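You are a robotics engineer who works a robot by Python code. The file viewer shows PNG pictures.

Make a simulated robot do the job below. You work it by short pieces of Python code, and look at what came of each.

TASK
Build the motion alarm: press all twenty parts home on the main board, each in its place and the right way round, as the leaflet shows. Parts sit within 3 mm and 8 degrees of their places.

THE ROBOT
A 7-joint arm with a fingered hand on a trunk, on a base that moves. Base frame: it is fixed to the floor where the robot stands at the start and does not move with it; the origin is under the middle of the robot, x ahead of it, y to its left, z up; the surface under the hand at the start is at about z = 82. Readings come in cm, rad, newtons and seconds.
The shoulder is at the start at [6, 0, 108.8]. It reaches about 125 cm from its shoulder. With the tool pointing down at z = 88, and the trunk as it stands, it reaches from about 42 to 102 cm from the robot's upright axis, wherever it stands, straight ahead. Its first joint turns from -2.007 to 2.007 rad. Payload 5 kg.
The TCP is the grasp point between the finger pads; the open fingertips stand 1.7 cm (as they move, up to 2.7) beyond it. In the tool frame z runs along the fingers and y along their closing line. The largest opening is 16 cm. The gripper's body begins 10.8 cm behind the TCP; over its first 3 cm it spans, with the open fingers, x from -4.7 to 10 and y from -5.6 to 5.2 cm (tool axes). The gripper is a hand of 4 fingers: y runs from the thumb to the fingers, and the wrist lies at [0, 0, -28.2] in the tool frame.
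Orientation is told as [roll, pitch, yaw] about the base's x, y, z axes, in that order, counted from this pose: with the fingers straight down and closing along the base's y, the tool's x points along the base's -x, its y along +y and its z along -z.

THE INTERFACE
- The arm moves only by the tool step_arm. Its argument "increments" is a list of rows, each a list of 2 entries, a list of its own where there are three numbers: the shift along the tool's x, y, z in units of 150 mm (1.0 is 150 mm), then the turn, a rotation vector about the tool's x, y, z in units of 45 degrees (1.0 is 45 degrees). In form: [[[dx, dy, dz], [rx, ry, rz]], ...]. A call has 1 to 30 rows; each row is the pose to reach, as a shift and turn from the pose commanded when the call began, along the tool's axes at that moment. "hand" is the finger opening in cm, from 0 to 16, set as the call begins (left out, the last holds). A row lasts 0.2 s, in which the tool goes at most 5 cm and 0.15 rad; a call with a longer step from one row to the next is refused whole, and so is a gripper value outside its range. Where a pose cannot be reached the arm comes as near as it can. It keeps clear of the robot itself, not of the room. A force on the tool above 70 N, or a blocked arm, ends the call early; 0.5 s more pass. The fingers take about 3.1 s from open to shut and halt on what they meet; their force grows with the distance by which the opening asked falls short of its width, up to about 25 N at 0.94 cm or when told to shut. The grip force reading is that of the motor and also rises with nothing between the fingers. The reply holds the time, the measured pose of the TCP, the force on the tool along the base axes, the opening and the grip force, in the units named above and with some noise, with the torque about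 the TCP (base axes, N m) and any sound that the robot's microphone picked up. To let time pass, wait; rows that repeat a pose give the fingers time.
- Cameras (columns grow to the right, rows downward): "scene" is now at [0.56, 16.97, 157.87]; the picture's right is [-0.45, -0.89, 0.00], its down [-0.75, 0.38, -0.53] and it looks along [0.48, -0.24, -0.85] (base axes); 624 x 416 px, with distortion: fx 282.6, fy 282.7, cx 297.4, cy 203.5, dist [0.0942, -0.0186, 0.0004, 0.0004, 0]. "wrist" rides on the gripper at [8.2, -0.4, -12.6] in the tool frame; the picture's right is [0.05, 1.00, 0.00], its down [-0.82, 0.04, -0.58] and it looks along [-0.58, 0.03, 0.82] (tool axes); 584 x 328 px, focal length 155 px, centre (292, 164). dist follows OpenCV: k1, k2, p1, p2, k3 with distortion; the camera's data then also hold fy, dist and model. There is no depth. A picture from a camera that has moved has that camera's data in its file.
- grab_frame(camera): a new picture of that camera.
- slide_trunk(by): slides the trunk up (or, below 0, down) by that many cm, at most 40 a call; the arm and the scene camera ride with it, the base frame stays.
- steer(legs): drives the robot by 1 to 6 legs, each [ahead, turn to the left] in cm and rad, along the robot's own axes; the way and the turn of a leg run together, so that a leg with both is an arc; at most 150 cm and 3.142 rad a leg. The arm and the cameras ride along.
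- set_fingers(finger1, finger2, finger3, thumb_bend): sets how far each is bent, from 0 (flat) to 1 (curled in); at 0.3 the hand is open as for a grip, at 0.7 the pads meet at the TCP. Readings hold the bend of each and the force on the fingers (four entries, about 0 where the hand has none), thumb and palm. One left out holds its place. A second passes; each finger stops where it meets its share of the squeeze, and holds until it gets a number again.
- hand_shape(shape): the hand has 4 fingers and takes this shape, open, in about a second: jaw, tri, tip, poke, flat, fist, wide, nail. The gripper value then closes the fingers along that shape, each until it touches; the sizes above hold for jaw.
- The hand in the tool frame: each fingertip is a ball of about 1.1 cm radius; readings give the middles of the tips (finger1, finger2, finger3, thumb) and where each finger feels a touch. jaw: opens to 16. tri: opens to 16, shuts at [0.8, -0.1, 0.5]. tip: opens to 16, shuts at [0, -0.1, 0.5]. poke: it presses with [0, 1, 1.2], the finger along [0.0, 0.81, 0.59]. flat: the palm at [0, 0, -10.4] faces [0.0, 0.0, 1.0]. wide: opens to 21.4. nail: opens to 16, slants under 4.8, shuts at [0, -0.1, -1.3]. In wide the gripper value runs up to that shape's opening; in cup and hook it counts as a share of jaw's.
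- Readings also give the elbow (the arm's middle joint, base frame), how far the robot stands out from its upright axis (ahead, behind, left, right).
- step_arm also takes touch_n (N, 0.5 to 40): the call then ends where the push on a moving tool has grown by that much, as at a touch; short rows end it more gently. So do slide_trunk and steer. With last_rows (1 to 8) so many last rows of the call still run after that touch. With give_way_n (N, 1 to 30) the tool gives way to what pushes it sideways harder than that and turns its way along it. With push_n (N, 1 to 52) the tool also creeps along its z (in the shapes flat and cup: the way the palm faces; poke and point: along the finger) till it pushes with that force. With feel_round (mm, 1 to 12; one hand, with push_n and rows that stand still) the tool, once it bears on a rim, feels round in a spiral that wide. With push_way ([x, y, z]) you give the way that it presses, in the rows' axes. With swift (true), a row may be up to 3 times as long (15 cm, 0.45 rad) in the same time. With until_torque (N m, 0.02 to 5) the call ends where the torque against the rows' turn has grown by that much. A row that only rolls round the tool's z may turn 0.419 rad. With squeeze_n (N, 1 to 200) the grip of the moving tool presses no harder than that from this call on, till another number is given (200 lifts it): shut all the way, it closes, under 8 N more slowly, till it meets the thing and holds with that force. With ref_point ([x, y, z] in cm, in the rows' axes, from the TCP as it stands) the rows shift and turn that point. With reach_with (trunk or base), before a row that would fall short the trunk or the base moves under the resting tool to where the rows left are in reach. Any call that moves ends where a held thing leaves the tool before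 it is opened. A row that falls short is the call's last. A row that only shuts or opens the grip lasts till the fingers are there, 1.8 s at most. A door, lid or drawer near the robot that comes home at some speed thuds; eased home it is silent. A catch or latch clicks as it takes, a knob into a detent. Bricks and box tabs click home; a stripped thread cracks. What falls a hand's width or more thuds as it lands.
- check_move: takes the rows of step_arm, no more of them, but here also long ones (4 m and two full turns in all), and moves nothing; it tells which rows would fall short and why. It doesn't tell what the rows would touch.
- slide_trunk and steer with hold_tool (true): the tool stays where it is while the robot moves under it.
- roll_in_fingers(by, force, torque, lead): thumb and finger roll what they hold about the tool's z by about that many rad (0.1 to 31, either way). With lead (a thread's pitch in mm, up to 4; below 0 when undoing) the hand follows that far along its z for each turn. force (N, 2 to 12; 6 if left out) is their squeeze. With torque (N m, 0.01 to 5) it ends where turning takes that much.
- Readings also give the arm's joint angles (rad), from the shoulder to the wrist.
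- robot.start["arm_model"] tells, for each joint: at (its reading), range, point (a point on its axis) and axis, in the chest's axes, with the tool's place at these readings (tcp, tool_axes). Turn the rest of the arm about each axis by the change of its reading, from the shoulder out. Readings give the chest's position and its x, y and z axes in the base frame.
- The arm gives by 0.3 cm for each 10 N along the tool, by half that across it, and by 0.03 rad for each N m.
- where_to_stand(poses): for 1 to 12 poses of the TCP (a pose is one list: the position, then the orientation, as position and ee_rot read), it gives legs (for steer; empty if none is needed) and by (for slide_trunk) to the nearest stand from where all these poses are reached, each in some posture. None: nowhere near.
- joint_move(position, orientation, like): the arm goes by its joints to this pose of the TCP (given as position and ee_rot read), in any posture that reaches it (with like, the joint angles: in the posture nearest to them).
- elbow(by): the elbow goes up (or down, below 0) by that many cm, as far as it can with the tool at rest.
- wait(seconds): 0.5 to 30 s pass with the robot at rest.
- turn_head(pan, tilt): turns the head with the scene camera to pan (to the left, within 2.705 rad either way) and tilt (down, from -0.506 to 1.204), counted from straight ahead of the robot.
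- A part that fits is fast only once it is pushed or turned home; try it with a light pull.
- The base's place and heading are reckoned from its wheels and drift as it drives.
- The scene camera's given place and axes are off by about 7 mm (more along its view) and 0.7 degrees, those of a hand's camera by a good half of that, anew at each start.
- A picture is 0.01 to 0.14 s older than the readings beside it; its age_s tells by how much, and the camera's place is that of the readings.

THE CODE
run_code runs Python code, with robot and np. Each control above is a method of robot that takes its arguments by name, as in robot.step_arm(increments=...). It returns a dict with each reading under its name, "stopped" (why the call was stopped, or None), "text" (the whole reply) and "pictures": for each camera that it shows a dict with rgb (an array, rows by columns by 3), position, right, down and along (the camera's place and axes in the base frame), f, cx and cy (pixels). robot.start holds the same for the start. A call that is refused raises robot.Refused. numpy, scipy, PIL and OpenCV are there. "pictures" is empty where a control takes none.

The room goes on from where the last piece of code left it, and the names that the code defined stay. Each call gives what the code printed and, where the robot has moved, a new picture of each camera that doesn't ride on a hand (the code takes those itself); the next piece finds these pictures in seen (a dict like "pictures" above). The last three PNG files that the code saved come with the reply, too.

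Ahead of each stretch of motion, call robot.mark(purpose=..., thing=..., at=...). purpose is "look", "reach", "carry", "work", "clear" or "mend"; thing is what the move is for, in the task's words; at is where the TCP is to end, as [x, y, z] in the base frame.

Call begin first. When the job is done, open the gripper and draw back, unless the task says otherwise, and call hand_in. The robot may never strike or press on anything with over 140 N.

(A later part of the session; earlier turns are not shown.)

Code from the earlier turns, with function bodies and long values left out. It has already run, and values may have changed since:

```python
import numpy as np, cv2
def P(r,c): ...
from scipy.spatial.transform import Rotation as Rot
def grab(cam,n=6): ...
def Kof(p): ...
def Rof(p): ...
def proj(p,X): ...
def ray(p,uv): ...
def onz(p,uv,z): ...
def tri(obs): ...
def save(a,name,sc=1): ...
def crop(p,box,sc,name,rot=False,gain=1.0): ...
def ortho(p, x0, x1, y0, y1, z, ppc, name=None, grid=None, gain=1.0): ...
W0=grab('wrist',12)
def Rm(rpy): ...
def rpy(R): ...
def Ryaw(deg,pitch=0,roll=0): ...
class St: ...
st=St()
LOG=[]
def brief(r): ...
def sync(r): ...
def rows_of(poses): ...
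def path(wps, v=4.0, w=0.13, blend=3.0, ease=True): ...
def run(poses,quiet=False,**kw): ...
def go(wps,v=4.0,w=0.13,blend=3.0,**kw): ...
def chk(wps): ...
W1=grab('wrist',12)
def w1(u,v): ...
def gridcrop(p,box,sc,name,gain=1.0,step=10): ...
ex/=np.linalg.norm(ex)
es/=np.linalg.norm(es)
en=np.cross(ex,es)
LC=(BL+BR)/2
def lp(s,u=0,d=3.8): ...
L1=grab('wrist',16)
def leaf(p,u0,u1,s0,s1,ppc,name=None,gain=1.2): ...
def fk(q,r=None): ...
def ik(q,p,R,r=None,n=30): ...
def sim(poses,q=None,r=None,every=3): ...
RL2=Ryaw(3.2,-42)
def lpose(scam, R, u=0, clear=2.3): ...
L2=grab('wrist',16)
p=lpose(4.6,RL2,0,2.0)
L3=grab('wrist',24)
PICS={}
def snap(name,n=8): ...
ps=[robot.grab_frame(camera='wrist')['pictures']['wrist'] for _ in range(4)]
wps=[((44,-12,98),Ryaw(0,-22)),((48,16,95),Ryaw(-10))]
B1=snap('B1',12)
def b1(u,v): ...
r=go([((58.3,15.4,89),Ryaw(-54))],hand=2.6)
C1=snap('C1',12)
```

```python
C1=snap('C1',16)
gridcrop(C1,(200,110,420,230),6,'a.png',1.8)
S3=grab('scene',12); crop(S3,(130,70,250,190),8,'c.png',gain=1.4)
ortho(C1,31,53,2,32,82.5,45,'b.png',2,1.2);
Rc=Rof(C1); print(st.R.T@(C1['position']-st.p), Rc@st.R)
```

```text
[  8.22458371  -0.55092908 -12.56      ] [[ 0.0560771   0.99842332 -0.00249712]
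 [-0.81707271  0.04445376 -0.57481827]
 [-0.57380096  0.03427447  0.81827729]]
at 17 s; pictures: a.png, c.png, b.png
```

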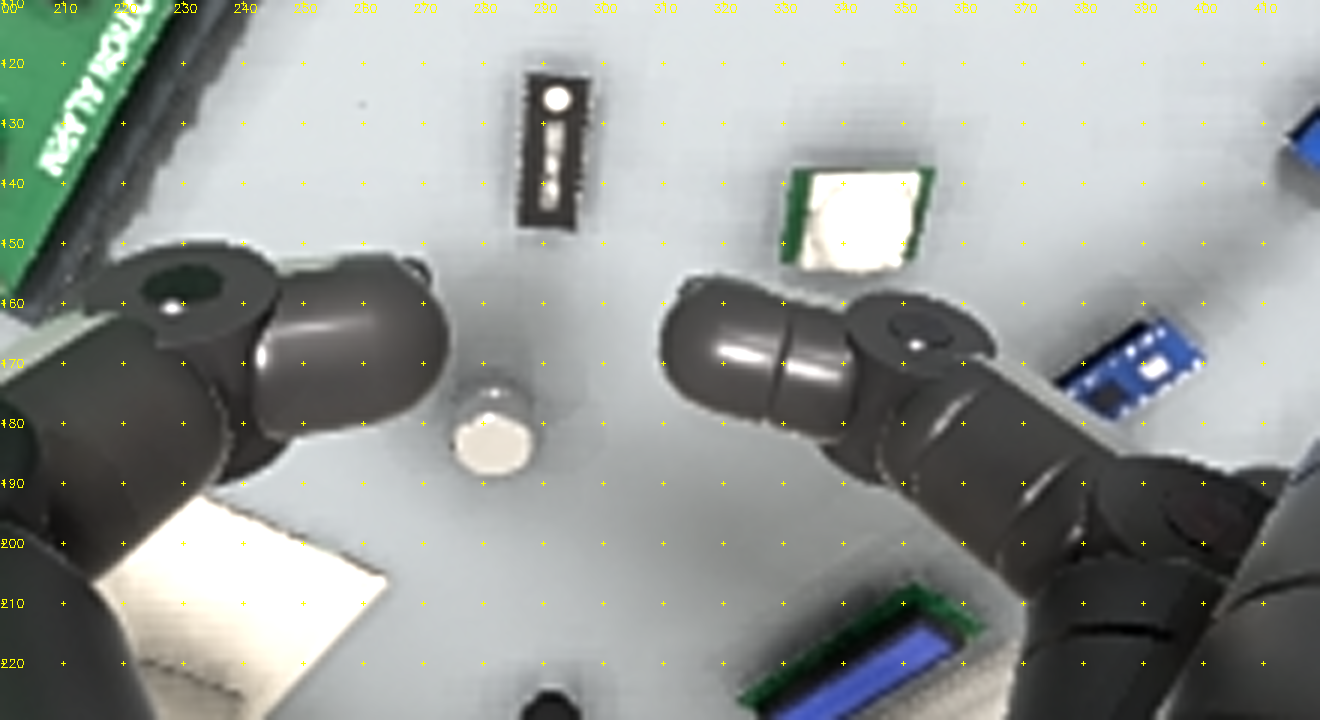

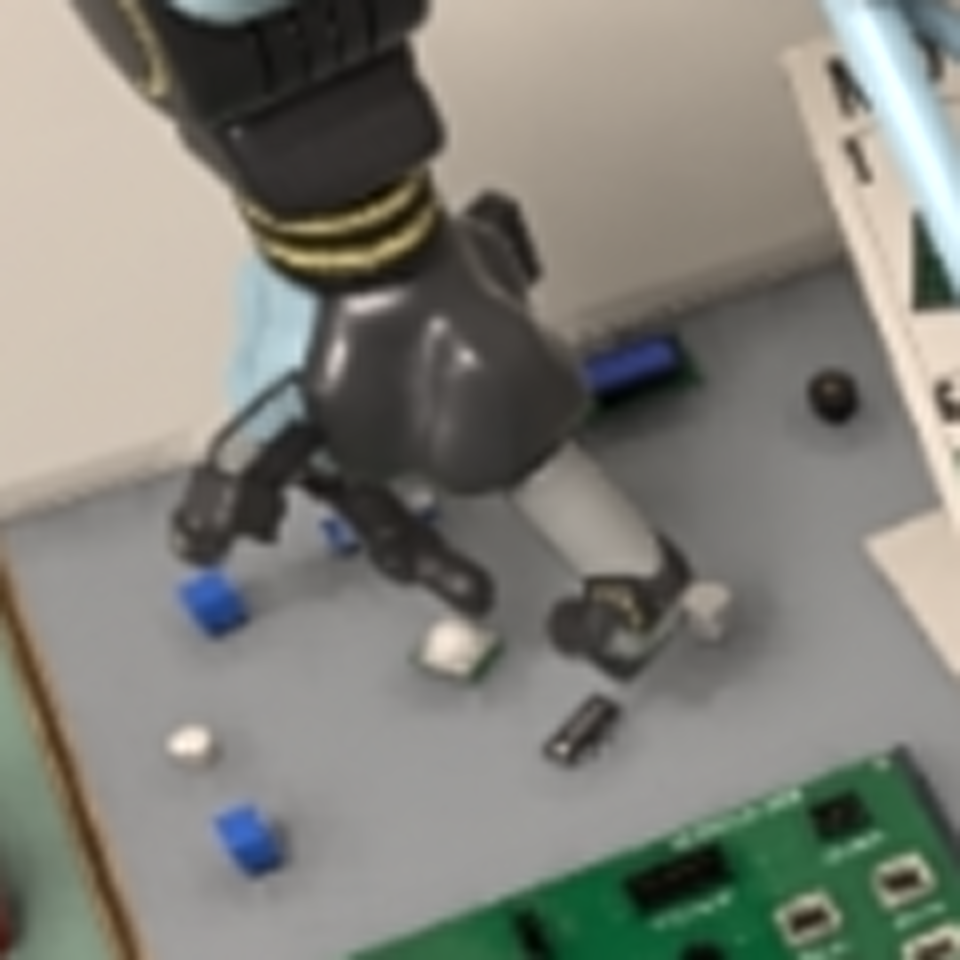

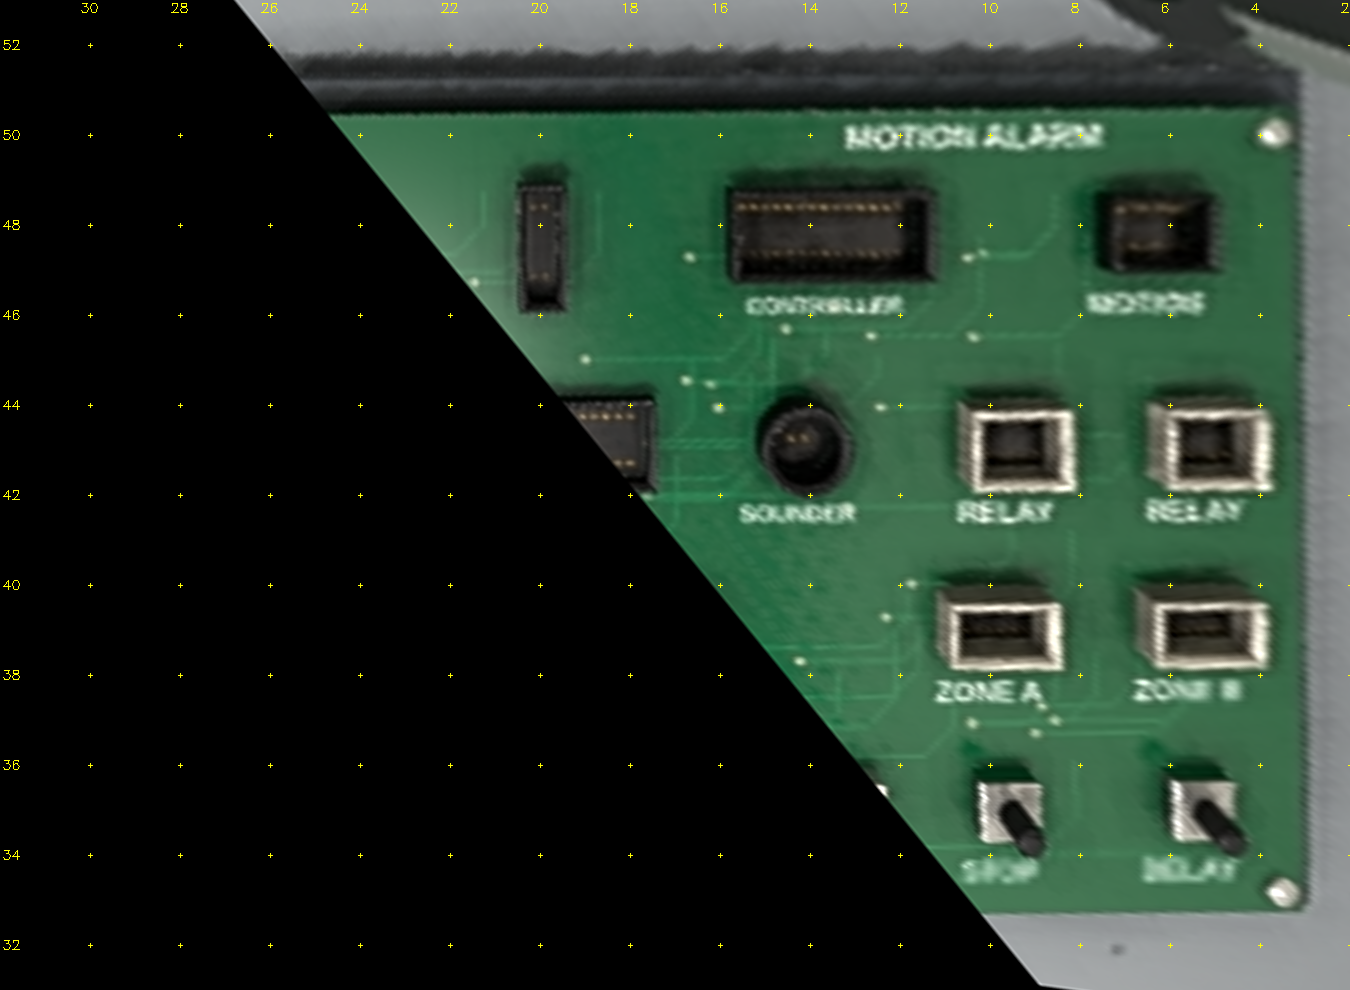

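```python
from scipy.optimize import least_squares
from scipy import ndimage as ndi
DEL=np.zeros(7)
def cal(p,d=None):
    d=DEL if d is None else d
    R=Rof(p); Rt=Rot.from_rotvec(d[:3]).as_matrix()@R
    q=dict(p); q['position']=p['position']+R.T@d[3:6]; q['right'],q['down'],q['along']=Rt; q['f']=p['f']*(1+d[6]); return q
def gray(p):
    if 'g' not in p: p['g']=p['rgb'].mean(2).astype(np.float32)
    return p['g']
def rect(p,O,a,b,na,nb,step,img=None):
    A,B=np.meshgrid((np.arange(na)-(na-1)/2)*step,(np.arange(nb)-(nb-1)/2)*step,indexing='ij')
    pts=O+A.ravel()[:,None]*a+B.ravel()[:,None]*b
    uv=proj(p,pts).astype(np.float32).reshape(na,nb,2)
    ok=(uv[...,0].min()>1)&(uv[...,0].max()<p['rgb'].shape[1]-2)&(uv[...,1].min()>1)&(uv[...,1].max()<p['rgb'].shape[0]-2)&(((pts-p['position'])@p['along']).min()>0)
    return cv2.remap(gray(p) if img is None else img,uv[...,0],uv[...,1],cv2.INTER_CUBIC),ok
def subpix(res):
    i,j=np.unravel_index(res.argmax(),res.shape)
    if i in(0,res.shape[0]-1) or j in(0,res.shape[1]-1): return None
    f=lambda a,b,c:0.5*(a-c)/(a-2*b+c-1e-12)
    return i+f(*res[i-1:i+2,j])-(res.shape[0]-1)/2, j+f(*res[i,j-1:j+2])-(res.shape[1]-1)/2, res.max()
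def match(pr,pq,X,a,b,na,nb,step,srch,thr=0.8,blur=1.5):
    T,ok=rect(pr,X,a,b,na,nb,step)
    if not ok: return None
    _,ok=rect(pq,X,a,b,na,nb,step)
    I,_=rect(pq,X,a,b,na+2*srch,nb+2*srch,step)
    if not ok: return None
    s=subpix(cv2.matchTemplate(ndi.gaussian_filter(I,blur),ndi.gaussian_filter(T,blur),cv2.TM_CCOEFF_NORMED))
    if s is None or s[2]<thr: return None
    return X+a*s[0]*step+b*s[1]*step,s[2]
for k in PICS: gray(PICS[k])
# leaflet tracks
LT=[]
def leaftracks(srch):
    out=[]
    for ref,s0,s1 in(('L1',16,26),('L2',8,16),('L3',1,8)):
        pr=cal(PICS[ref]); O=LC+es*(s0+s1)/2
        I,_=rect(pr,O,es,ex,int((s1-s0)*10),400,0.1)
        cs=cv2.goodFeaturesToTrack(ndi.gaussian_filter(I,1.5),45,0.03,14,blockSize=9).reshape(-1,2)
        for c in cs:
            X=O+es*(c[1]-(I.shape[0]-1)/2)*.1+ex*(c[0]-199.5)*.1; ob={ref:proj(pr,X)[0]}
            for k in('W1','L1','L2','L3','B1'):
                if k==ref: continue
                pq=cal(PICS[k]); m=match(pr,pq,X,es,ex,25,25,0.08,srch,0.85,2.0)
                if m: ob[k]=proj(pq,m[0])[0]
            if len(ob)>1: out.append((X,ob))
    return out
ZB=82.5
e1,e2,e3=np.eye(3)
# flat board features as seen in B1's plan view: x,y,half sizes
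BF=[(50.45,12.4,.45,1.4),(50.5,9.3,.45,1.4),(46.8,14.2,.4,1.9),(46.85,7.1,.4,1.5),(45.85,23.3,.4,1.5),(42.1,25.3,.4,1.5),(42.15,19.9,.4,1.5),(42.2,14.7,.4,1.5),(42.25,10.25,.4,1.3),(42.3,6.1,.4,1.3),(38.25,26.3,.4,1),(38.25,22.4,.4,1),(38.25,17.6,.4,1.1),(38.3,10.6,.4,1.4),(38.35,6.2,.4,1.4),(34.45,10.3,.35,1.1),(34.45,6.2,.35,1.3),(44.85,16.85,.55,.65),(45.55,19.4,.4,.4),(46.05,10.85,.35,.4),(39.1,15.2,.5,.9),(47.8,10.9,.4,.5),(37.6,10,.45,1.3),(37.2,14.8,.6,.9),(47.3,22.8,.45,1.3),(37.7,25,.3,1.5),(38,19,.7,.9),(41.1,22.7,.5,1.9)]
BF=[(proj(B1,[x,y,82.5])[0],hx,hy) for x,y,hx,hy in BF]
def boardtracks(keys,srch,thr=0.8):
    out=[]; pr=cal(PICS['B1'])
    for uv,hx,hy in BF:
        X=onz(pr,[uv],ZB)[0]; ob={'B1':uv}
        for k in keys:
            pq=cal(PICS[k]); m=match(pr,pq,X,e1,e2,int(hx*40)|1,int(hy*40)|1,0.05,srch,thr,2.0)
            if m: ob[k]=proj(pq,m[0])[0]
        if len(ob)>1: out.append((X,ob))
    return out
def ba(LT,BT,freef=False,verbose=True):
    global DEL,ZB,LC,es,ex,en
    keys=sorted({k for _,ob in LT+BT for k in ob})
    T=LT+BT; nl=len(LT)
    idx={k:np.array([i for i,(_,ob) in enumerate(T) if k in ob]) for k in keys}
    uvs={k:np.array([T[i][1][k] for i in idx[k]]) for k in keys}
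    def res(x,full=False):
        d=x[:7]; Rl=Rot.from_rotvec(es*x[8]+ex*x[9]).as_matrix(); n=Rl@en; O=LC+en*x[10]
        N=np.array([n]*nl+[e3]*len(BT)); D=np.r_[[O@n]*nl,[x[7]]*len(BT)]
        S=np.zeros((len(T),3)); Wt=np.zeros(len(T)); cs={}
        for k in keys:
            c=cs[k]=cal(PICS[k],d); v=ray(c,uvs[k]); i=idx[k]; vn=(v*N[i]).sum(1); t=(D[i]-N[i]@c['position'])/vn
            w=np.abs(vn)/(t*(v@c['along']))**2; S[i]+=w[:,None]*(c['position']+v*t[:,None]); Wt[i]+=w
        X=S/Wt[:,None]; rr={k:proj(cs[k],X[idx[k]])-uvs[k] for k in keys}
        if full: return rr,X,Rl,O
        return np.r_[np.concatenate([rr[k].ravel() for k in keys]),d[:3]/0.01*0.2,d[3:6]/0.4*0.2,d[6]*(10 if freef else 1e4)]
    s=least_squares(res,np.r_[DEL,ZB,0,0,0],loss='soft_l1',f_scale=0.2,x_scale=np.r_[[.01]*3,[.3]*3,.01,.3,.01,.01,.3])
    rr,X,Rl,O=res(s.x,True); DEL=s.x[:7]; ZB=s.x[7]; LC=O; es,ex,en=Rl@es,Rl@ex,Rl@en
    cov=np.linalg.inv(s.jac.T@s.jac)*0.2**2
    if verbose:
        print('DEL',np.round(DEL,4),'ZB',round(ZB,3),'sd',np.round(np.sqrt(np.diag(cov))[:8],4))
        print({k:(len(rr[k]),round(float(np.median(np.linalg.norm(rr[k],axis=1))),2)) for k in keys})
    return rr,X
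for it,sr in enumerate((18,8,5)):
    LT=leaftracks(sr); BT=boardtracks(['W1','C1'],(24,10,6)[it],0.75); print(len(LT),len(BT)); rr,X=ba(LT,BT)
```

```text
86 23
DEL [ 0.0114 -0.0129  0.0039 -0.4586 -0.4339 -0.2543  0.    ] ZB 83.431 sd [0.0007 0.0003 0.0003 0.0191 0.0194 0.0127 0.     0.0227]
{'B1': (53, 0.29), 'C1': (15, 0.25), 'L1': (28, 0.44), 'L2': (55, 0.43), 'L3': (59, 0.33), 'W1': (99, 0.53)}
88 24
DEL [ 0.0103 -0.0123  0.0035 -0.4249 -0.4472 -0.269   0.    ] ZB 83.394 sd [0.0006 0.0003 0.0003 0.0183 0.0182 0.0114 0.     0.0212]
{'B1': (75, 0.21), 'C1': (15, 0.2), 'L1': (26, 0.48), 'L2': (55, 0.47), 'L3': (60, 0.3), 'W1': (101, 0.51)}
90 24
DEL [ 0.0105 -0.0125  0.0036 -0.434  -0.4457 -0.2698  0.    ] ZB 83.404 sd [0.0006 0.0003 0.0003 0.0179 0.0184 0.0114 0.     0.0211]
{'B1': (76, 0.21), 'C1': (15, 0.2), 'L1': (26, 0.47), 'L2': (57, 0.48), 'L3': (63, 0.32), 'W1': (104, 0.51)}
at 17 s; pictures: none, as the robot has not moved
```

```python
def cal(p,d=None):
    d=DEL if d is None else d
    R=Rof(p); Rt=Rot.from_rotvec(d[:3]).as_matrix()@R
    q=dict(p); q['position']=p['position']+R.T@d[3:6]; q['right'],q['down'],q['along']=Rt; q['f']=p['f']*(1+d[6]); q['cx']=p['cx']-0.5; q['cy']=p['cy']-0.5; return q
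for ff in(False,True):
    rr,X=ba(LT,BT,ff)
    print({k:np.round(rr[k].mean(0),2) for k in rr})
def ba2(LT,BT,sp=0.05,sr=0.002,freef=False,k1=False):
    keys=sorted({k for _,ob in LT+BT for k in ob}); T=LT+BT; nl=len(LT)
    idx={k:np.array([i for i,(_,ob) in enumerate(T) if k in ob]) for k in keys}
    uvs={k:np.array([T[i][1][k] for i in idx[k]]) for k in keys}
    def res(x,full=False):
        d=x[:7]; Rl=Rot.from_rotvec(es*x[8]+ex*x[9]).as_matrix(); n=Rl@en; O=LC+en*x[10]
        N=np.array([n]*nl+[e3]*len(BT)); D=np.r_[[O@n]*nl,[x[7]]*len(BT)]
        S=np.zeros((len(T),3)); Wt=np.zeros(len(T)); cs={}; E=x[12:].reshape(-1,6)
        for j,k in enumerate(keys):
            c=cs[k]=cal(PICS[k],d); c['position']=c['position']+E[j,3:]; c['right'],c['down'],c['along']=Rof(c)@Rot.from_rotvec(E[j,:3]).as_matrix().T
            c['dist']=np.array([x[11],0,0,0,0])
            v=ray(c,uvs[k]); i=idx[k]; vn=(v*N[i]).sum(1); t=(D[i]-N[i]@c['position'])/vn
            w=np.abs(vn)/(t*(v@c['along']))**2; S[i]+=w[:,None]*(c['position']+v*t[:,None]); Wt[i]+=w
        X=S/Wt[:,None]; rr={k:proj(cs[k],X[idx[k]])-uvs[k] for k in keys}
        if full: return rr,E
        return np.r_[np.concatenate([rr[k].ravel() for k in keys]),d[:3]/0.01*0.15,d[3:6]/0.4*0.15,d[6]*(10 if freef else 1e4),x[11]*(1 if k1 else 1e4),E[:,:3].ravel()/sr*.15,E[:,3:].ravel()/sp*.15]
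    s=least_squares(res,np.r_[DEL[:6],0,ZB,0,0,0,0,np.zeros(6*len(keys))],loss='soft_l1',f_scale=0.3,x_scale='jac')
    rr,E=res(s.x,True); print(np.round(s.x[:12],4),round(s.cost,2))
    for j,k in enumerate(keys): print(' ',k,round(float(np.median(np.linalg.norm(rr[k],axis=1))),2),np.round(E[j,:3],4),np.round(E[j,3:],2))
ba2(LT,BT); ba2(LT,BT,freef=True,k1=True)
```

```text
DEL [ 0.0069 -0.0107  0.0036 -0.4513 -0.425  -0.2484  0.    ] ZB 83.438 sd [0.0006 0.0003 0.0003 0.0167 0.0171 0.0107 0.     0.0198]
{'B1': (76, 0.18), 'C1': (15, 0.16), 'L1': (26, 0.4), 'L2': (57, 0.48), 'L3': (63, 0.27), 'W1': (104, 0.4)}
{'B1': array([-0.01, -0.  ]), 'C1': array([0.01, 0.01]), 'L1': array([-0.02,  0.3 ]), 'L2': array([-0.31, -0.24]), 'L3': array([0.02, 0.  ]), 'W1': array([0.27, 0.1 ])}
DEL [ 0.0057 -0.0115  0.0035 -0.3575 -0.5666 -0.4417  0.0104] ZB 83.211 sd [0.0006 0.0003 0.0002 0.019  0.0243 0.0254 0.0012 0.0324]
{'B1': (76, 0.2), 'C1': (15, 0.12), 'L1': (26, 0.44), 'L2': (57, 0.45), 'L3': (63, 0.19), 'W1': (104, 0.34)}
{'B1': array([-0.03, -0.  ]), 'C1': array([ 0.02, -0.03]), 'L1': array([0.01, 0.3 ]), 'L2': array([-0.3 , -0.25]), 'L3': array([0.03, 0.02]), 'W1': array([0.22, 0.09])}
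[ 1.00000e-03 -5.00000e-03  4.10000e-03 -3.01200e-01 -1.86100e-01
 -2.56100e-01  0.00000e+00  8.34588e+01 -6.90000e-03 -7.30000e-03
  2.51400e-01  0.00000e+00] 4.08
  B1 0.1 [0.0011 0.0005 0.0002] [-0.04 -0.04  0.03]
  C1 0.07 [ 0.0009 -0.0001  0.0005] [ 0.02  0.05 -0.03]
  L1 0.08 [-0.0011 -0.0019 -0.0016] [ 0.01 -0.01  0.03]
  L2 0.11 [ 0.001  -0.0003 -0.0004] [-0.05 -0.1  -0.  ]
  L3 0.11 [-0.0011  0.0002 -0.0008] [ 0.01 -0.01  0.03]
  W1 0.11 [0.0013 0.0005 0.    ] [ 0.04  0.12 -0.05]
[ 5.0000e-04 -4.7000e-03  3.6000e-03 -2.8180e-01 -1.7440e-01 -2.7710e-01
  6.0000e-04  8.3478e+01 -7.0000e-03 -7.7000e-03  2.7350e-01  4.0000e-04] 4.07
  B1 0.1 [ 0.0007  0.0003 -0.0001] [-0.03 -0.03  0.03]
  C1 0.07 [0.0006 0.0002 0.0001] [ 0.02  0.05 -0.03]
  L1 0.09 [-0.0012 -0.0019 -0.0014] [ 0.01 -0.01  0.02]
  L2 0.11 [ 0.001  -0.0002 -0.0002] [-0.05 -0.1  -0.01]
  L3 0.11 [-0.0011  0.0002 -0.0006] [ 0.   -0.    0.03]
  W1 0.11 [0.0017 0.0006 0.0003] [ 0.04  0.11 -0.05]
at 17 s; pictures: none, as the robot has not moved
```

```python
def camtool(p,r): 
    R=Rm(r['ee_rot']); return R.T@(p['position']-np.array(r['position'])), Rof(p)@R
print(C1['position'],C1['along'])
for i in range(2):
    r=robot.wait(seconds=0.5); q=robot.grab_frame(camera='wrist'); t=q['taken']; q=q['pictures']['wrist']
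    print(r['position'],r['ee_rot'],r['joint angles'],r['fingertips'],r['gripper_width'],r['ft_force'])
    print('  ',t,q['position'],q['along'],np.round(camtool(q,r)[0],3))
st.r=r
for k in('B1','C1'): print(k,np.round(camtool(PICS[k],PICS[k]['r'])[0],3),np.round(camtool(PICS[k],PICS[k]['r'])[1],4).ravel())
for k,l in zip(('L1','L2','L3'),LOG[1:4]): print(k,np.round(camtool(PICS[k],l)[0],3),np.round(camtool(PICS[k],l)[1],4).ravel())
print(np.round(camtool(W0,robot.start)[0],3),np.round(camtool(W0,robot.start)[1],4).ravel())
```

```text
[ 53.02  21.73 101.56] [ 0.365  -0.4441 -0.8183]
[58.25, 15.5, 88.98] [0.003, 0.003, -0.94] [-0.127, 0.634, 0.14, 1.724, -0.11, 0.791, -0.319] [[3.02, 12.47, -1.39], [-0.06, 2.28, -1.13], [-2.96, 12.36, -1.4], [0.06, -2.68, -1.42]] 2.68 [-0.1, -0.5, 1.0]
    [ 53.02  21.73 101.56] [ 0.365  -0.4441 -0.8183] [  8.153  -0.511 -12.557]
[58.25, 15.5, 88.98] [0.003, 0.003, -0.94] [-0.127, 0.634, 0.14, 1.724, -0.11, 0.792, -0.319] [[3.02, 12.47, -1.39], [0.01, 2.34, -1.2], [-2.96, 12.36, -1.4], [-0.04, -2.56, -1.4]] 2.67 [-0.2, -0.1, -0.2]
    [ 53.02  21.73 101.56] [ 0.365  -0.4441 -0.8183] [  8.153  -0.511 -12.557]
B1 [  8.11   -0.417 -12.397] [ 5.200e-02  9.986e-01  3.000e-04 -8.159e-01  4.270e-02 -5.766e-01
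 -5.759e-01  2.970e-02  8.170e-01]
C1 [  8.16   -0.537 -12.541] [ 5.360e-02  9.986e-01  8.000e-04 -8.143e-01  4.420e-02 -5.788e-01
 -5.780e-01  3.040e-02  8.155e-01]
L1 [  8.305  -0.498 -12.599] [ 0.0532  0.9986 -0.0011 -0.8164  0.0429 -0.5759 -0.575   0.0315  0.8175]
L2 [  8.375  -0.339 -12.484] [ 5.280e-02  9.986e-01  5.000e-04 -8.154e-01  4.340e-02 -5.772e-01
 -5.764e-01  3.000e-02  8.166e-01]
L3 [  8.423  -0.328 -12.46 ] [ 0.0514  0.9987 -0.001  -0.8155  0.0414 -0.5773 -0.5765  0.0305  0.8165]
[  8.202  -0.456 -12.362] [ 0.0512  0.9987 -0.0011 -0.815   0.0412 -0.578  -0.5772  0.0305  0.816 ]
at 18 s; pictures: scene
```

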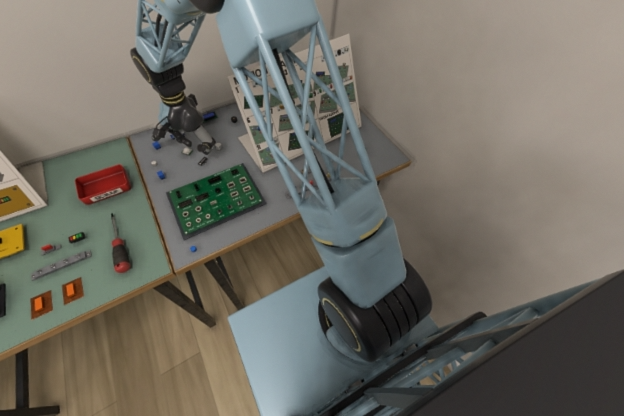

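```python
MT=np.array([8.24,-0.43,-12.48]); MR=Rof(dict(right=[0.0523,0.9986,-0.0003],down=[-0.8154,0.0426,-0.5773],along=[-0.5765,0.0304,0.8165]))
for k,l in zip(('L1','L2','L3'),LOG[1:4]): PICS[k]['r']=l
PICS['W1']['r']={'position':[48.55,-23.87,115.93],'ee_rot':[0.002,0,-0.007]}
PICS['C1']['r']={k:v for k,v in st.r.items() if k not in('pictures','text')}
# tool pose prior: mean of the reading and of the picture's own place
def prior(p):
    R1=Rm(p['r']['ee_rot']); p1=np.array(p['r']['position']); R2=Rof(p).T@MR; p2=p['position']-R2@MT
    return 0.65*p1+0.35*p2, Rot.from_matrix([R1,R2]).mean().as_matrix()
for k,p in PICS.items(): p['tp'],p['tR']=prior(p); p['E']=np.zeros(6); gray(p)
def toolpose(p,E=None):
    E=p['E'] if E is None else E
    return p['tp']+E[3:],Rot.from_rotvec(E[:3]).as_matrix()@p['tR']
def mount(d=None):
    d=DEL if d is None else d
    return MT+MR.T@d[3:6],Rot.from_rotvec(d[:3]).as_matrix()@MR
def cal(p,d=None,E=None):
    t,R=toolpose(p,E); mt,mr=mount(d); q=dict(p); q['position']=t+R@mt; q['right'],q['down'],q['along']=mr@R.T
    q['cx']=291.5; q['cy']=163.5; return q
def toolcam(p=None,d=None):
    mt,mr=mount(d); q=dict(p or {}); q.update(position=mt,right=mr[0],down=mr[1],along=mr[2],cx=291.5,cy=163.5,f=154.7); return q
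TIPOBS=[]
def ba(LT,BT,sp=0.06,sr=0.0015,verbose=True):
    global DEL,ZB,LC,es,ex,en
    keys=sorted({k for _,ob in LT+BT for k in ob}); T=LT+BT; nl=len(LT)
    idx={k:np.array([i for i,(_,ob) in enumerate(T) if k in ob]) for k in keys}
    uvs={k:np.array([T[i][1][k] for i in idx[k]]) for k in keys}
    def res(x,full=False):
        d=x[:6]; Rl=Rot.from_rotvec(es*x[7]+ex*x[8]).as_matrix(); n=Rl@en; O=LC+en*x[9]
        N=np.array([n]*nl+[e3]*len(BT)); D=np.r_[[O@n]*nl,[x[6]]*len(BT)]
        S=np.zeros((len(T),3)); Wt=np.zeros(len(T)); cs={}; E=x[10:].reshape(-1,6)
        for j,k in enumerate(keys):
            c=cs[k]=cal(PICS[k],d,E[j])
            v=ray(c,uvs[k]); i=idx[k]; vn=(v*N[i]).sum(1); t=(D[i]-N[i]@c['position'])/vn
            w=np.abs(vn)/(t*(v@c['along']))**2; S[i]+=w[:,None]*(c['position']+v*t[:,None]); Wt[i]+=w
        X=S/Wt[:,None]; rr={k:proj(cs[k],X[idx[k]])-uvs[k] for k in keys}
        if full: return rr,E,X,Rl,O
        tc=toolcam(d=d); tp=[(proj(tc,P_)[0]-uv)/0.8*.15 for P_,uv in TIPOBS]
        return np.r_[np.concatenate([rr[k].ravel() for k in keys]+tp),d[:3]/0.005*0.15,d[3:6]/0.3*0.15,E[:,:3].ravel()/sr*.15,E[:,3:].ravel()/sp*.15]
    s=least_squares(res,np.r_[DEL[:6],ZB,0,0,0,np.concatenate([PICS[k]['E'] for k in keys])],loss='soft_l1',f_scale=0.4,x_scale='jac')
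    rr,E,X,Rl,O=res(s.x,True); DEL=s.x[:6]; ZB=s.x[6]; LC=O; es,ex,en=Rl@es,Rl@ex,Rl@en
    for j,k in enumerate(keys): PICS[k]['E']=E[j].copy()
    cov=np.linalg.inv(s.jac.T@s.jac)*0.15**2
    if verbose:
        print('DEL',np.round(DEL,4),'ZB',round(ZB,3),'sd',np.round(np.sqrt(np.diag(cov))[:7],4),'mount',np.round(mount()[0],2))
        for j,k in enumerate(keys): print(' ',k,len(rr[k]),round(float(np.median(np.linalg.norm(rr[k],axis=1))),2),np.round(E[j,:3],4),np.round(E[j,3:],2))
    return rr,X
rr,X=ba(LT,BT)
tc=toolcam(); print(proj(tc,[[0,2.31,-1.17],[0,-2.61,-1.41]]))
C1b=grab('wrist',12)
a=gridcrop(C1b,(235,110,345,200),12,None,1.8)
def circ(a,cam,X,rad,box,sc,col=(255,0,0)):
    v=np.array(X)-cam['position']; D=np.linalg.norm(v); v/=D; u=np.cross(v,[0,1,0]); u/=np.linalg.norm(u); w=np.cross(v,u)
    al=np.arcsin(rad/D); t=np.linspace(0,2*np.pi,50)[:,None]
    uv=proj(cam,cam['position']+v*np.cos(al)+np.sin(al)*(u*np.cos(t)+w*np.sin(t)))
    for q in uv: cv2.circle(a,tuple(((q-box[:2]+.5)*sc).astype(int)),1,col,-1)
circ(a,tc,[0,2.31,-1.17],1.1,np.array((235,110)),12); circ(a,tc,[0,-2.61,-1.41],1.2,np.array((235,110)),12); save(a,'a.png')
gridcrop(B1,(270,150,320,185),24,'b.png',1.5,5);
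```

```text
DEL [ 0.0009 -0.0048  0.0054 -0.2955 -0.0564 -0.2727] ZB 83.595 sd [0.0017 0.0012 0.0012 0.1011 0.0766 0.074  0.0877] mount [  8.43  -0.74 -12.67]
  B1 76 0.1 [ 0.0008  0.0004 -0.0005] [-0.01 -0.05 -0.01]
  C1 15 0.07 [-0.      0.0003  0.0006] [-0.    0.03  0.02]
  L1 26 0.08 [-0.0011 -0.0008 -0.0003] [ 0.03 -0.05  0.06]
  L2 57 0.1 [ 0.0009 -0.0004 -0.0001] [-0.06 -0.04 -0.03]
  L3 63 0.11 [-0.0002  0.0003 -0.0004] [-0.01  0.05 -0.04]
  W1 104 0.11 [0.0004 0.0001 0.0006] [ 0.05  0.05 -0.  ]
[[318.74009228 167.41445482]
 [265.13303548 166.44351193]]
at 18 s; pictures: a.png, b.png
```

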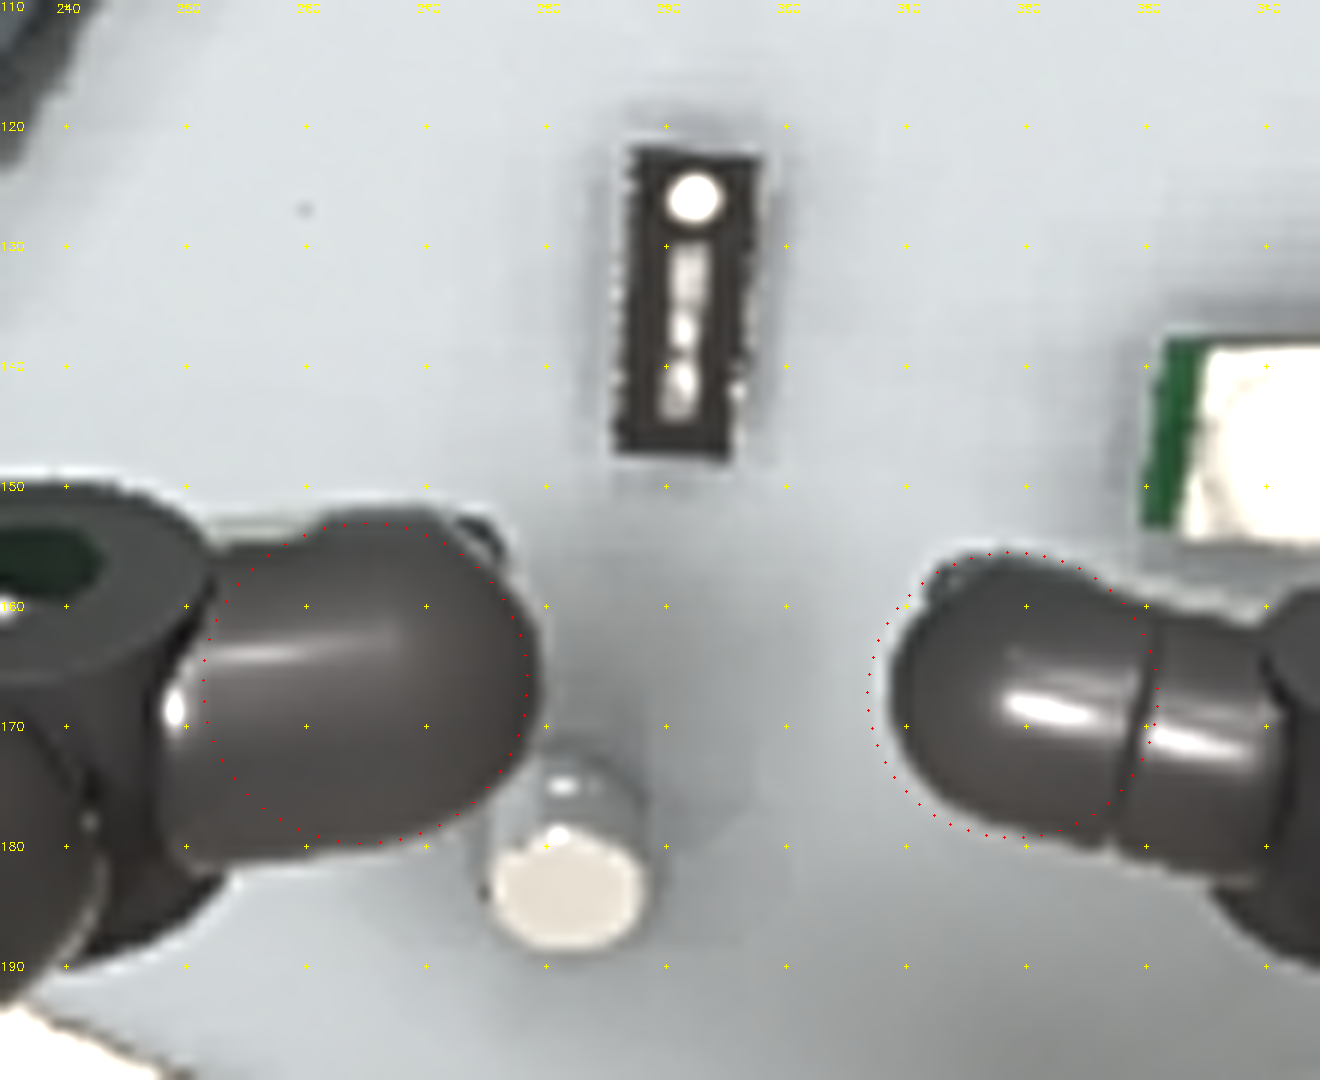

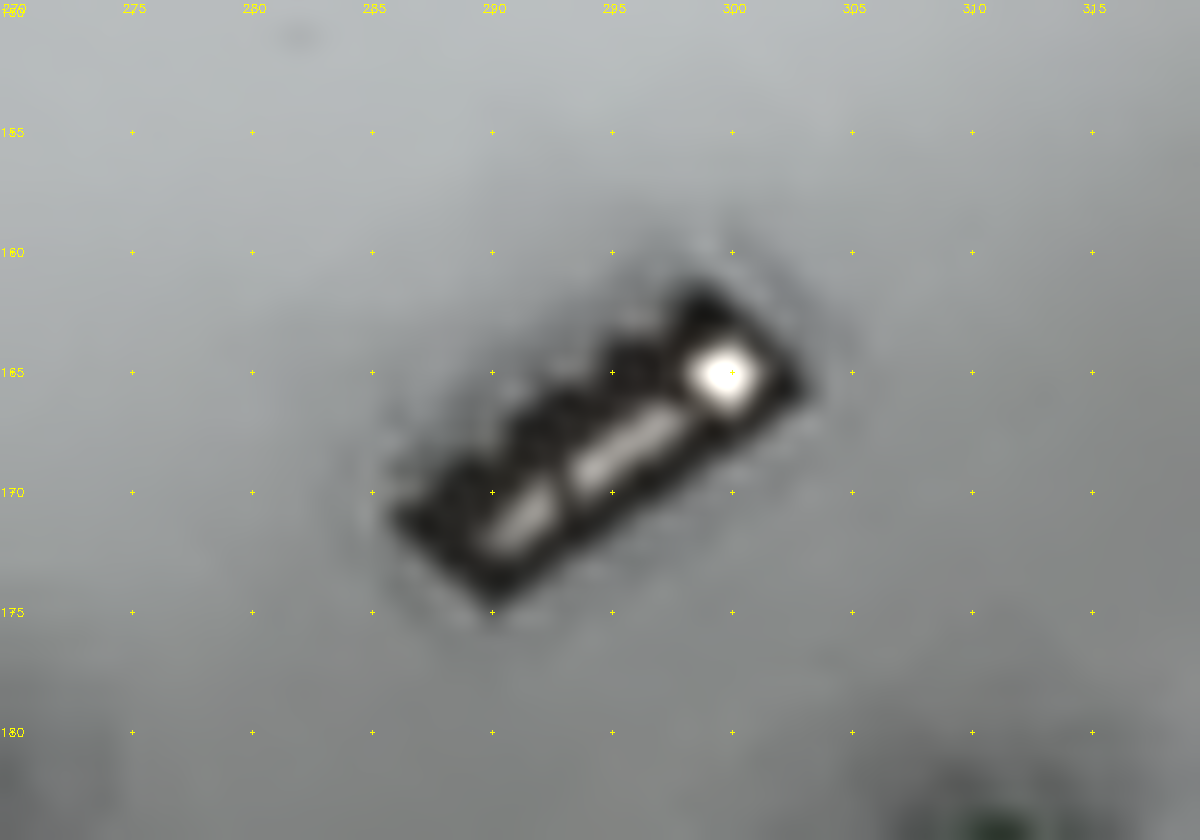

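```python
TIPOBS=[(np.array([0,-0.1,-1.29]),np.array([294.1,167.1]))]*2
rr,X=ba(LT,BT)
def T2(*a):
    X,e=tri([(cal(PICS[k]),np.array(uv,float)) for k,uv in a]); return np.round(X,2),np.round(e,1).tolist()
print('speck',T2(('C1',(269.9,126.9)),('B1',(281.9,151))))
print('dot',T2(('C1',(292.4,126)),('B1',(299.7,165.2))))
print('c1',T2(('C1',(295.5,148.1)),('B1',(290.1,175))))
print('c2',T2(('C1',(285.5,147.3)),('B1',(285.7,171.2))))
print('c3',T2(('C1',(298,122.5)),('B1',(303.3,165.8))))
c=cal(C1); b=cal(B1)
A=np.hstack([ortho(c,55,82,-5,33,82.8,18,None,2,1.3),ortho(b,55,82,-5,33,82.8,18,None,2,1.3)]); save(A,'a.png')
A=np.hstack([ortho(c,56,62,12.5,18.5,82.8,110,None,1,1.3),ortho(b,56,62,12.5,18.5,82.8,110,None,1,1.3)]); save(A,'b.png')
```

```text
DEL [ 0.0007 -0.0052  0.0056 -0.3901 -0.0551 -0.2908] ZB 83.6 sd [0.0016 0.0011 0.0012 0.0518 0.0482 0.072  0.0652] mount [  8.43  -0.83 -12.69]
  B1 76 0.1 [ 0.0006  0.0005 -0.0004] [-0.02 -0.04 -0.01]
  C1 15 0.07 [-0.0002  0.0003  0.0008] [0.04 0.01 0.02]
  L1 26 0.08 [-0.0008 -0.0008 -0.0002] [ 0.02 -0.04  0.07]
  L2 57 0.1 [ 0.0011 -0.0003 -0.    ] [-0.06 -0.03 -0.03]
  L3 63 0.11 [-0.      0.0003 -0.0004] [-0.02  0.05 -0.04]
  W1 104 0.11 [0.0002 0.0002 0.0007] [ 0.04  0.05 -0.  ]
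speck (array([55.97, 12.64, 79.18]), [[-0.1, 0.7], [0.3, -0.3]])
dot (array([57.55, 16.08, 82.76]), [[-0.0, 0.1], [0.1, -0.0]])
c1 (array([59.98, 13.86, 82.62]), [[0.0, -0.2], [-0.1, 0.1]])
c2 (array([58.79, 13.1 , 82.74]), [[0.0, -0.1], [-0.1, 0.1]])
c3 (array([57.87, 16.81, 82.6 ]), [[-0.1, 0.4], [0.2, -0.2]])
at 18 s; pictures: a.png, b.png
```

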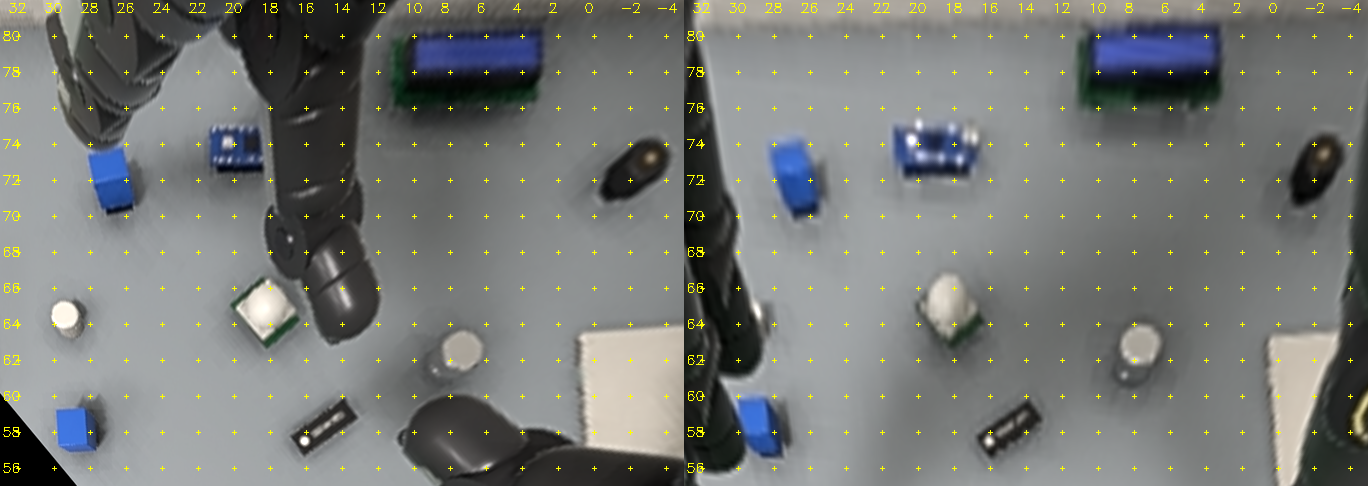

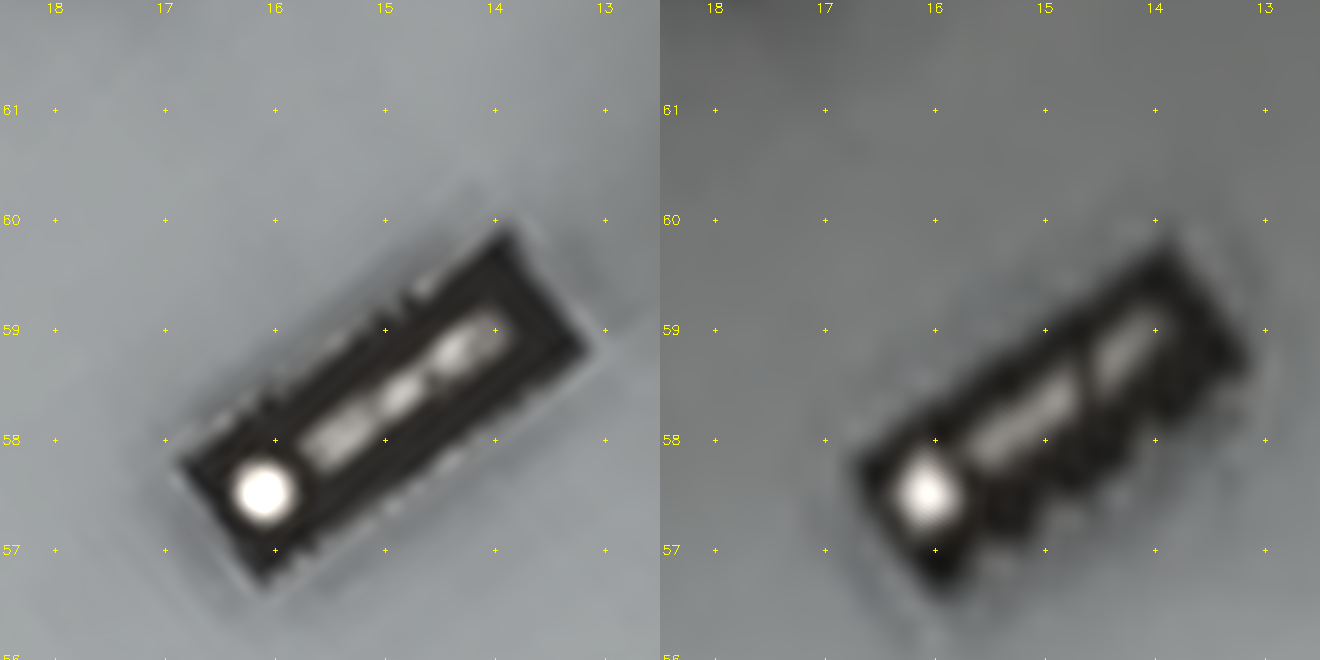

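```python
tc=toolcam()
def onplane(c,uv,n,d):
    v=ray(c,uv); t=(d-c['position']@n)/(v@n); return c['position']+v*t[:,None]
for x in(0.9,1.1): print(x,np.round(onplane(tc,[(353,164.5),(401,195),(230,156.5)],e1,x),2).tolist())
for x in(0.3,0.5): print('nails',x,np.round(onplane(tc,[(274.5,154.5),(313.5,158)],e1,x),2).tolist())
gridcrop(C1b,(140,120,460,260),4.4,'a.png',1.8,20)
A=np.hstack([ortho(c,61,68,15,22,82.9,95,None,1,1.1),ortho(b,61,68,15,22,82.9,95,None,1,1.1)]); save(A,'b.png')
```

```text
0.9 [[0.9, 5.01, -1.73], [0.9, 7.26, -5.18], [0.9, -5.69, -1.43]]
1.1 [[1.1, 4.85, -2.02], [1.1, 7.04, -5.38], [1.1, -5.56, -1.73]]
nails 0.3 [[0.3, -2.0, 0.21], [0.3, 1.82, -0.07]]
nails 0.5 [[0.5, -1.97, -0.11], [0.5, 1.76, -0.38]]
at 18 s; pictures: a.png, b.png
```

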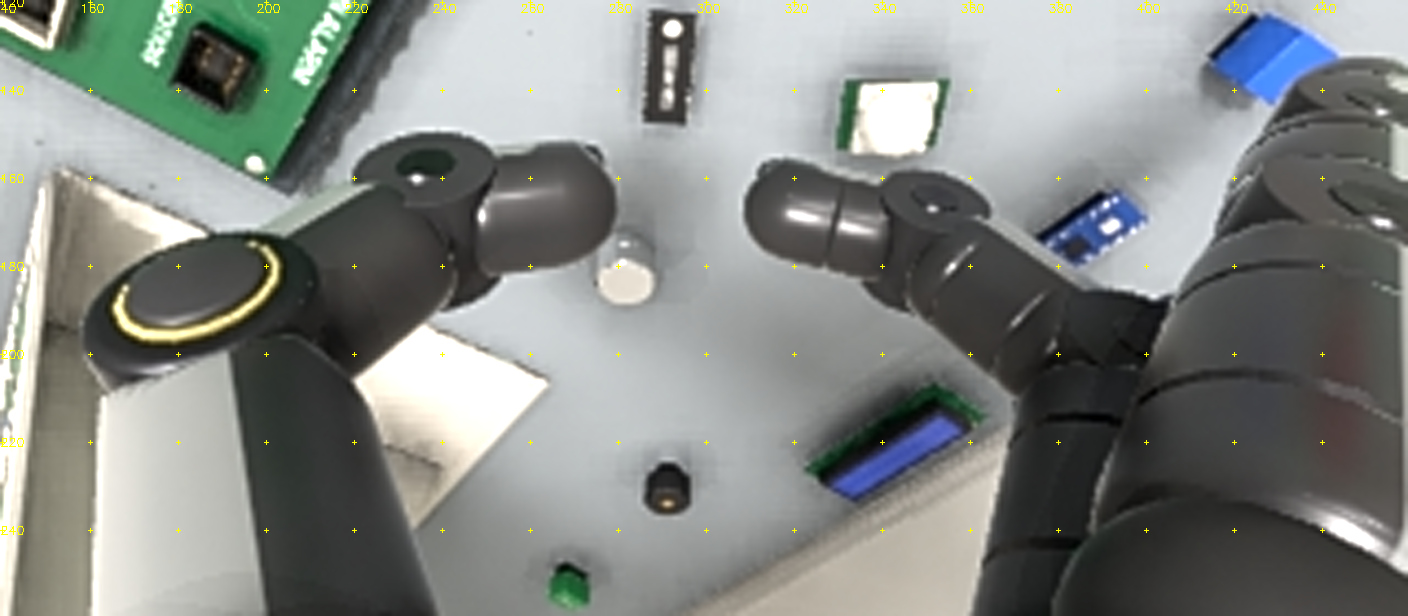

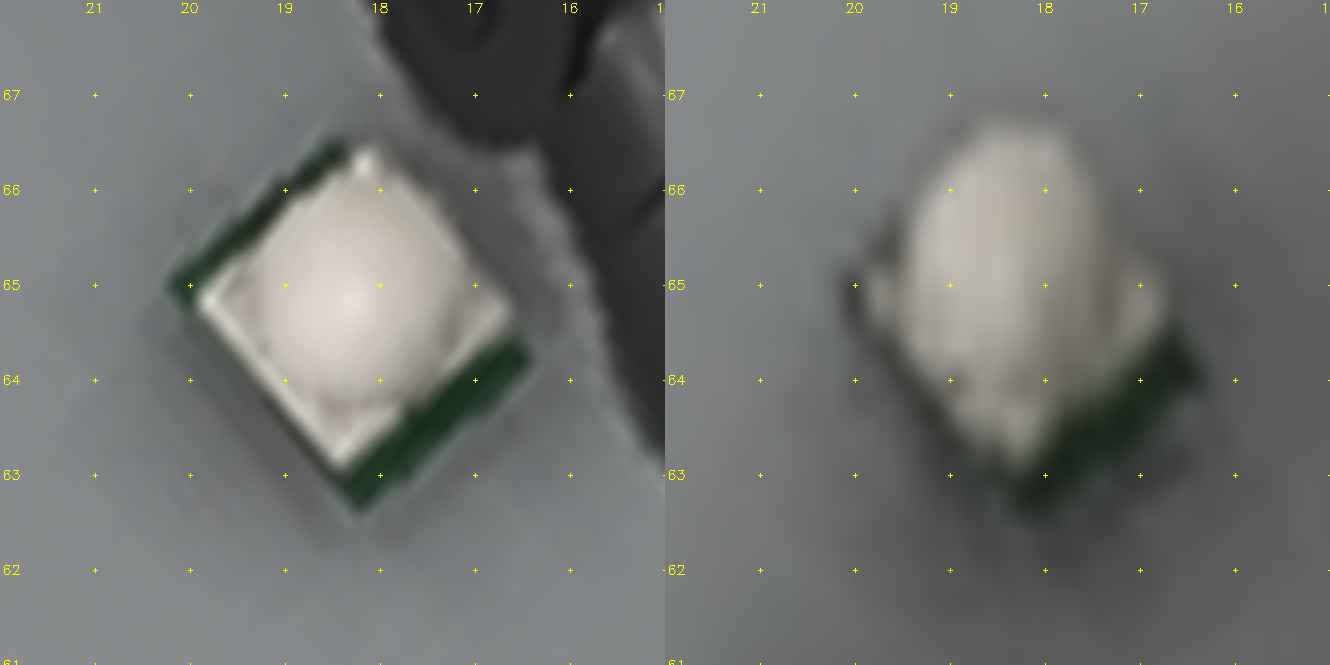

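```python
def snap(name,n=8):
    p=grab('wrist',n); p['tcp']=st.p.copy(); p['R']=st.R.copy(); p['r']={k:v for k,v in st.r.items() if k not in('pictures','text')}
    p['tp'],p['tR']=prior(p); p['E']=np.zeros(6); gray(p); PICS[name]=p; return p
Rg=Ryaw(-54.3)
robot.mark(purpose='reach',thing='chip',at=[58.29,14.98,82])
r=go([((58.29,14.98,83.6),Rg)],v=2.5,hand=2.3); print(r['fingertips'])
C2=snap('C2')
gridcrop(C2,(215,105,395,215),7.5,'a.png',1.6)
ortho(cal(C2),56,62,12.5,18.5,82.72,110,'b.png',1,1.3);
```

```text
t 18.9 pos [58.4, 15.12, 83.54] rot° [  0.1  -0.1 -54.3] F [-0.8, -0.2, 0.1] w 2.25 gf 0.1 stop None
  >> joints allow a turn about the tool's z of: [4.189, -3.316]
[[3.02, 12.47, -1.39], [0.06, 2.22, -1.24], [-3.08, 12.55, -1.51], [0.02, -2.49, -1.31]]
at 19 s; pictures: scene, a.png, b.png
```

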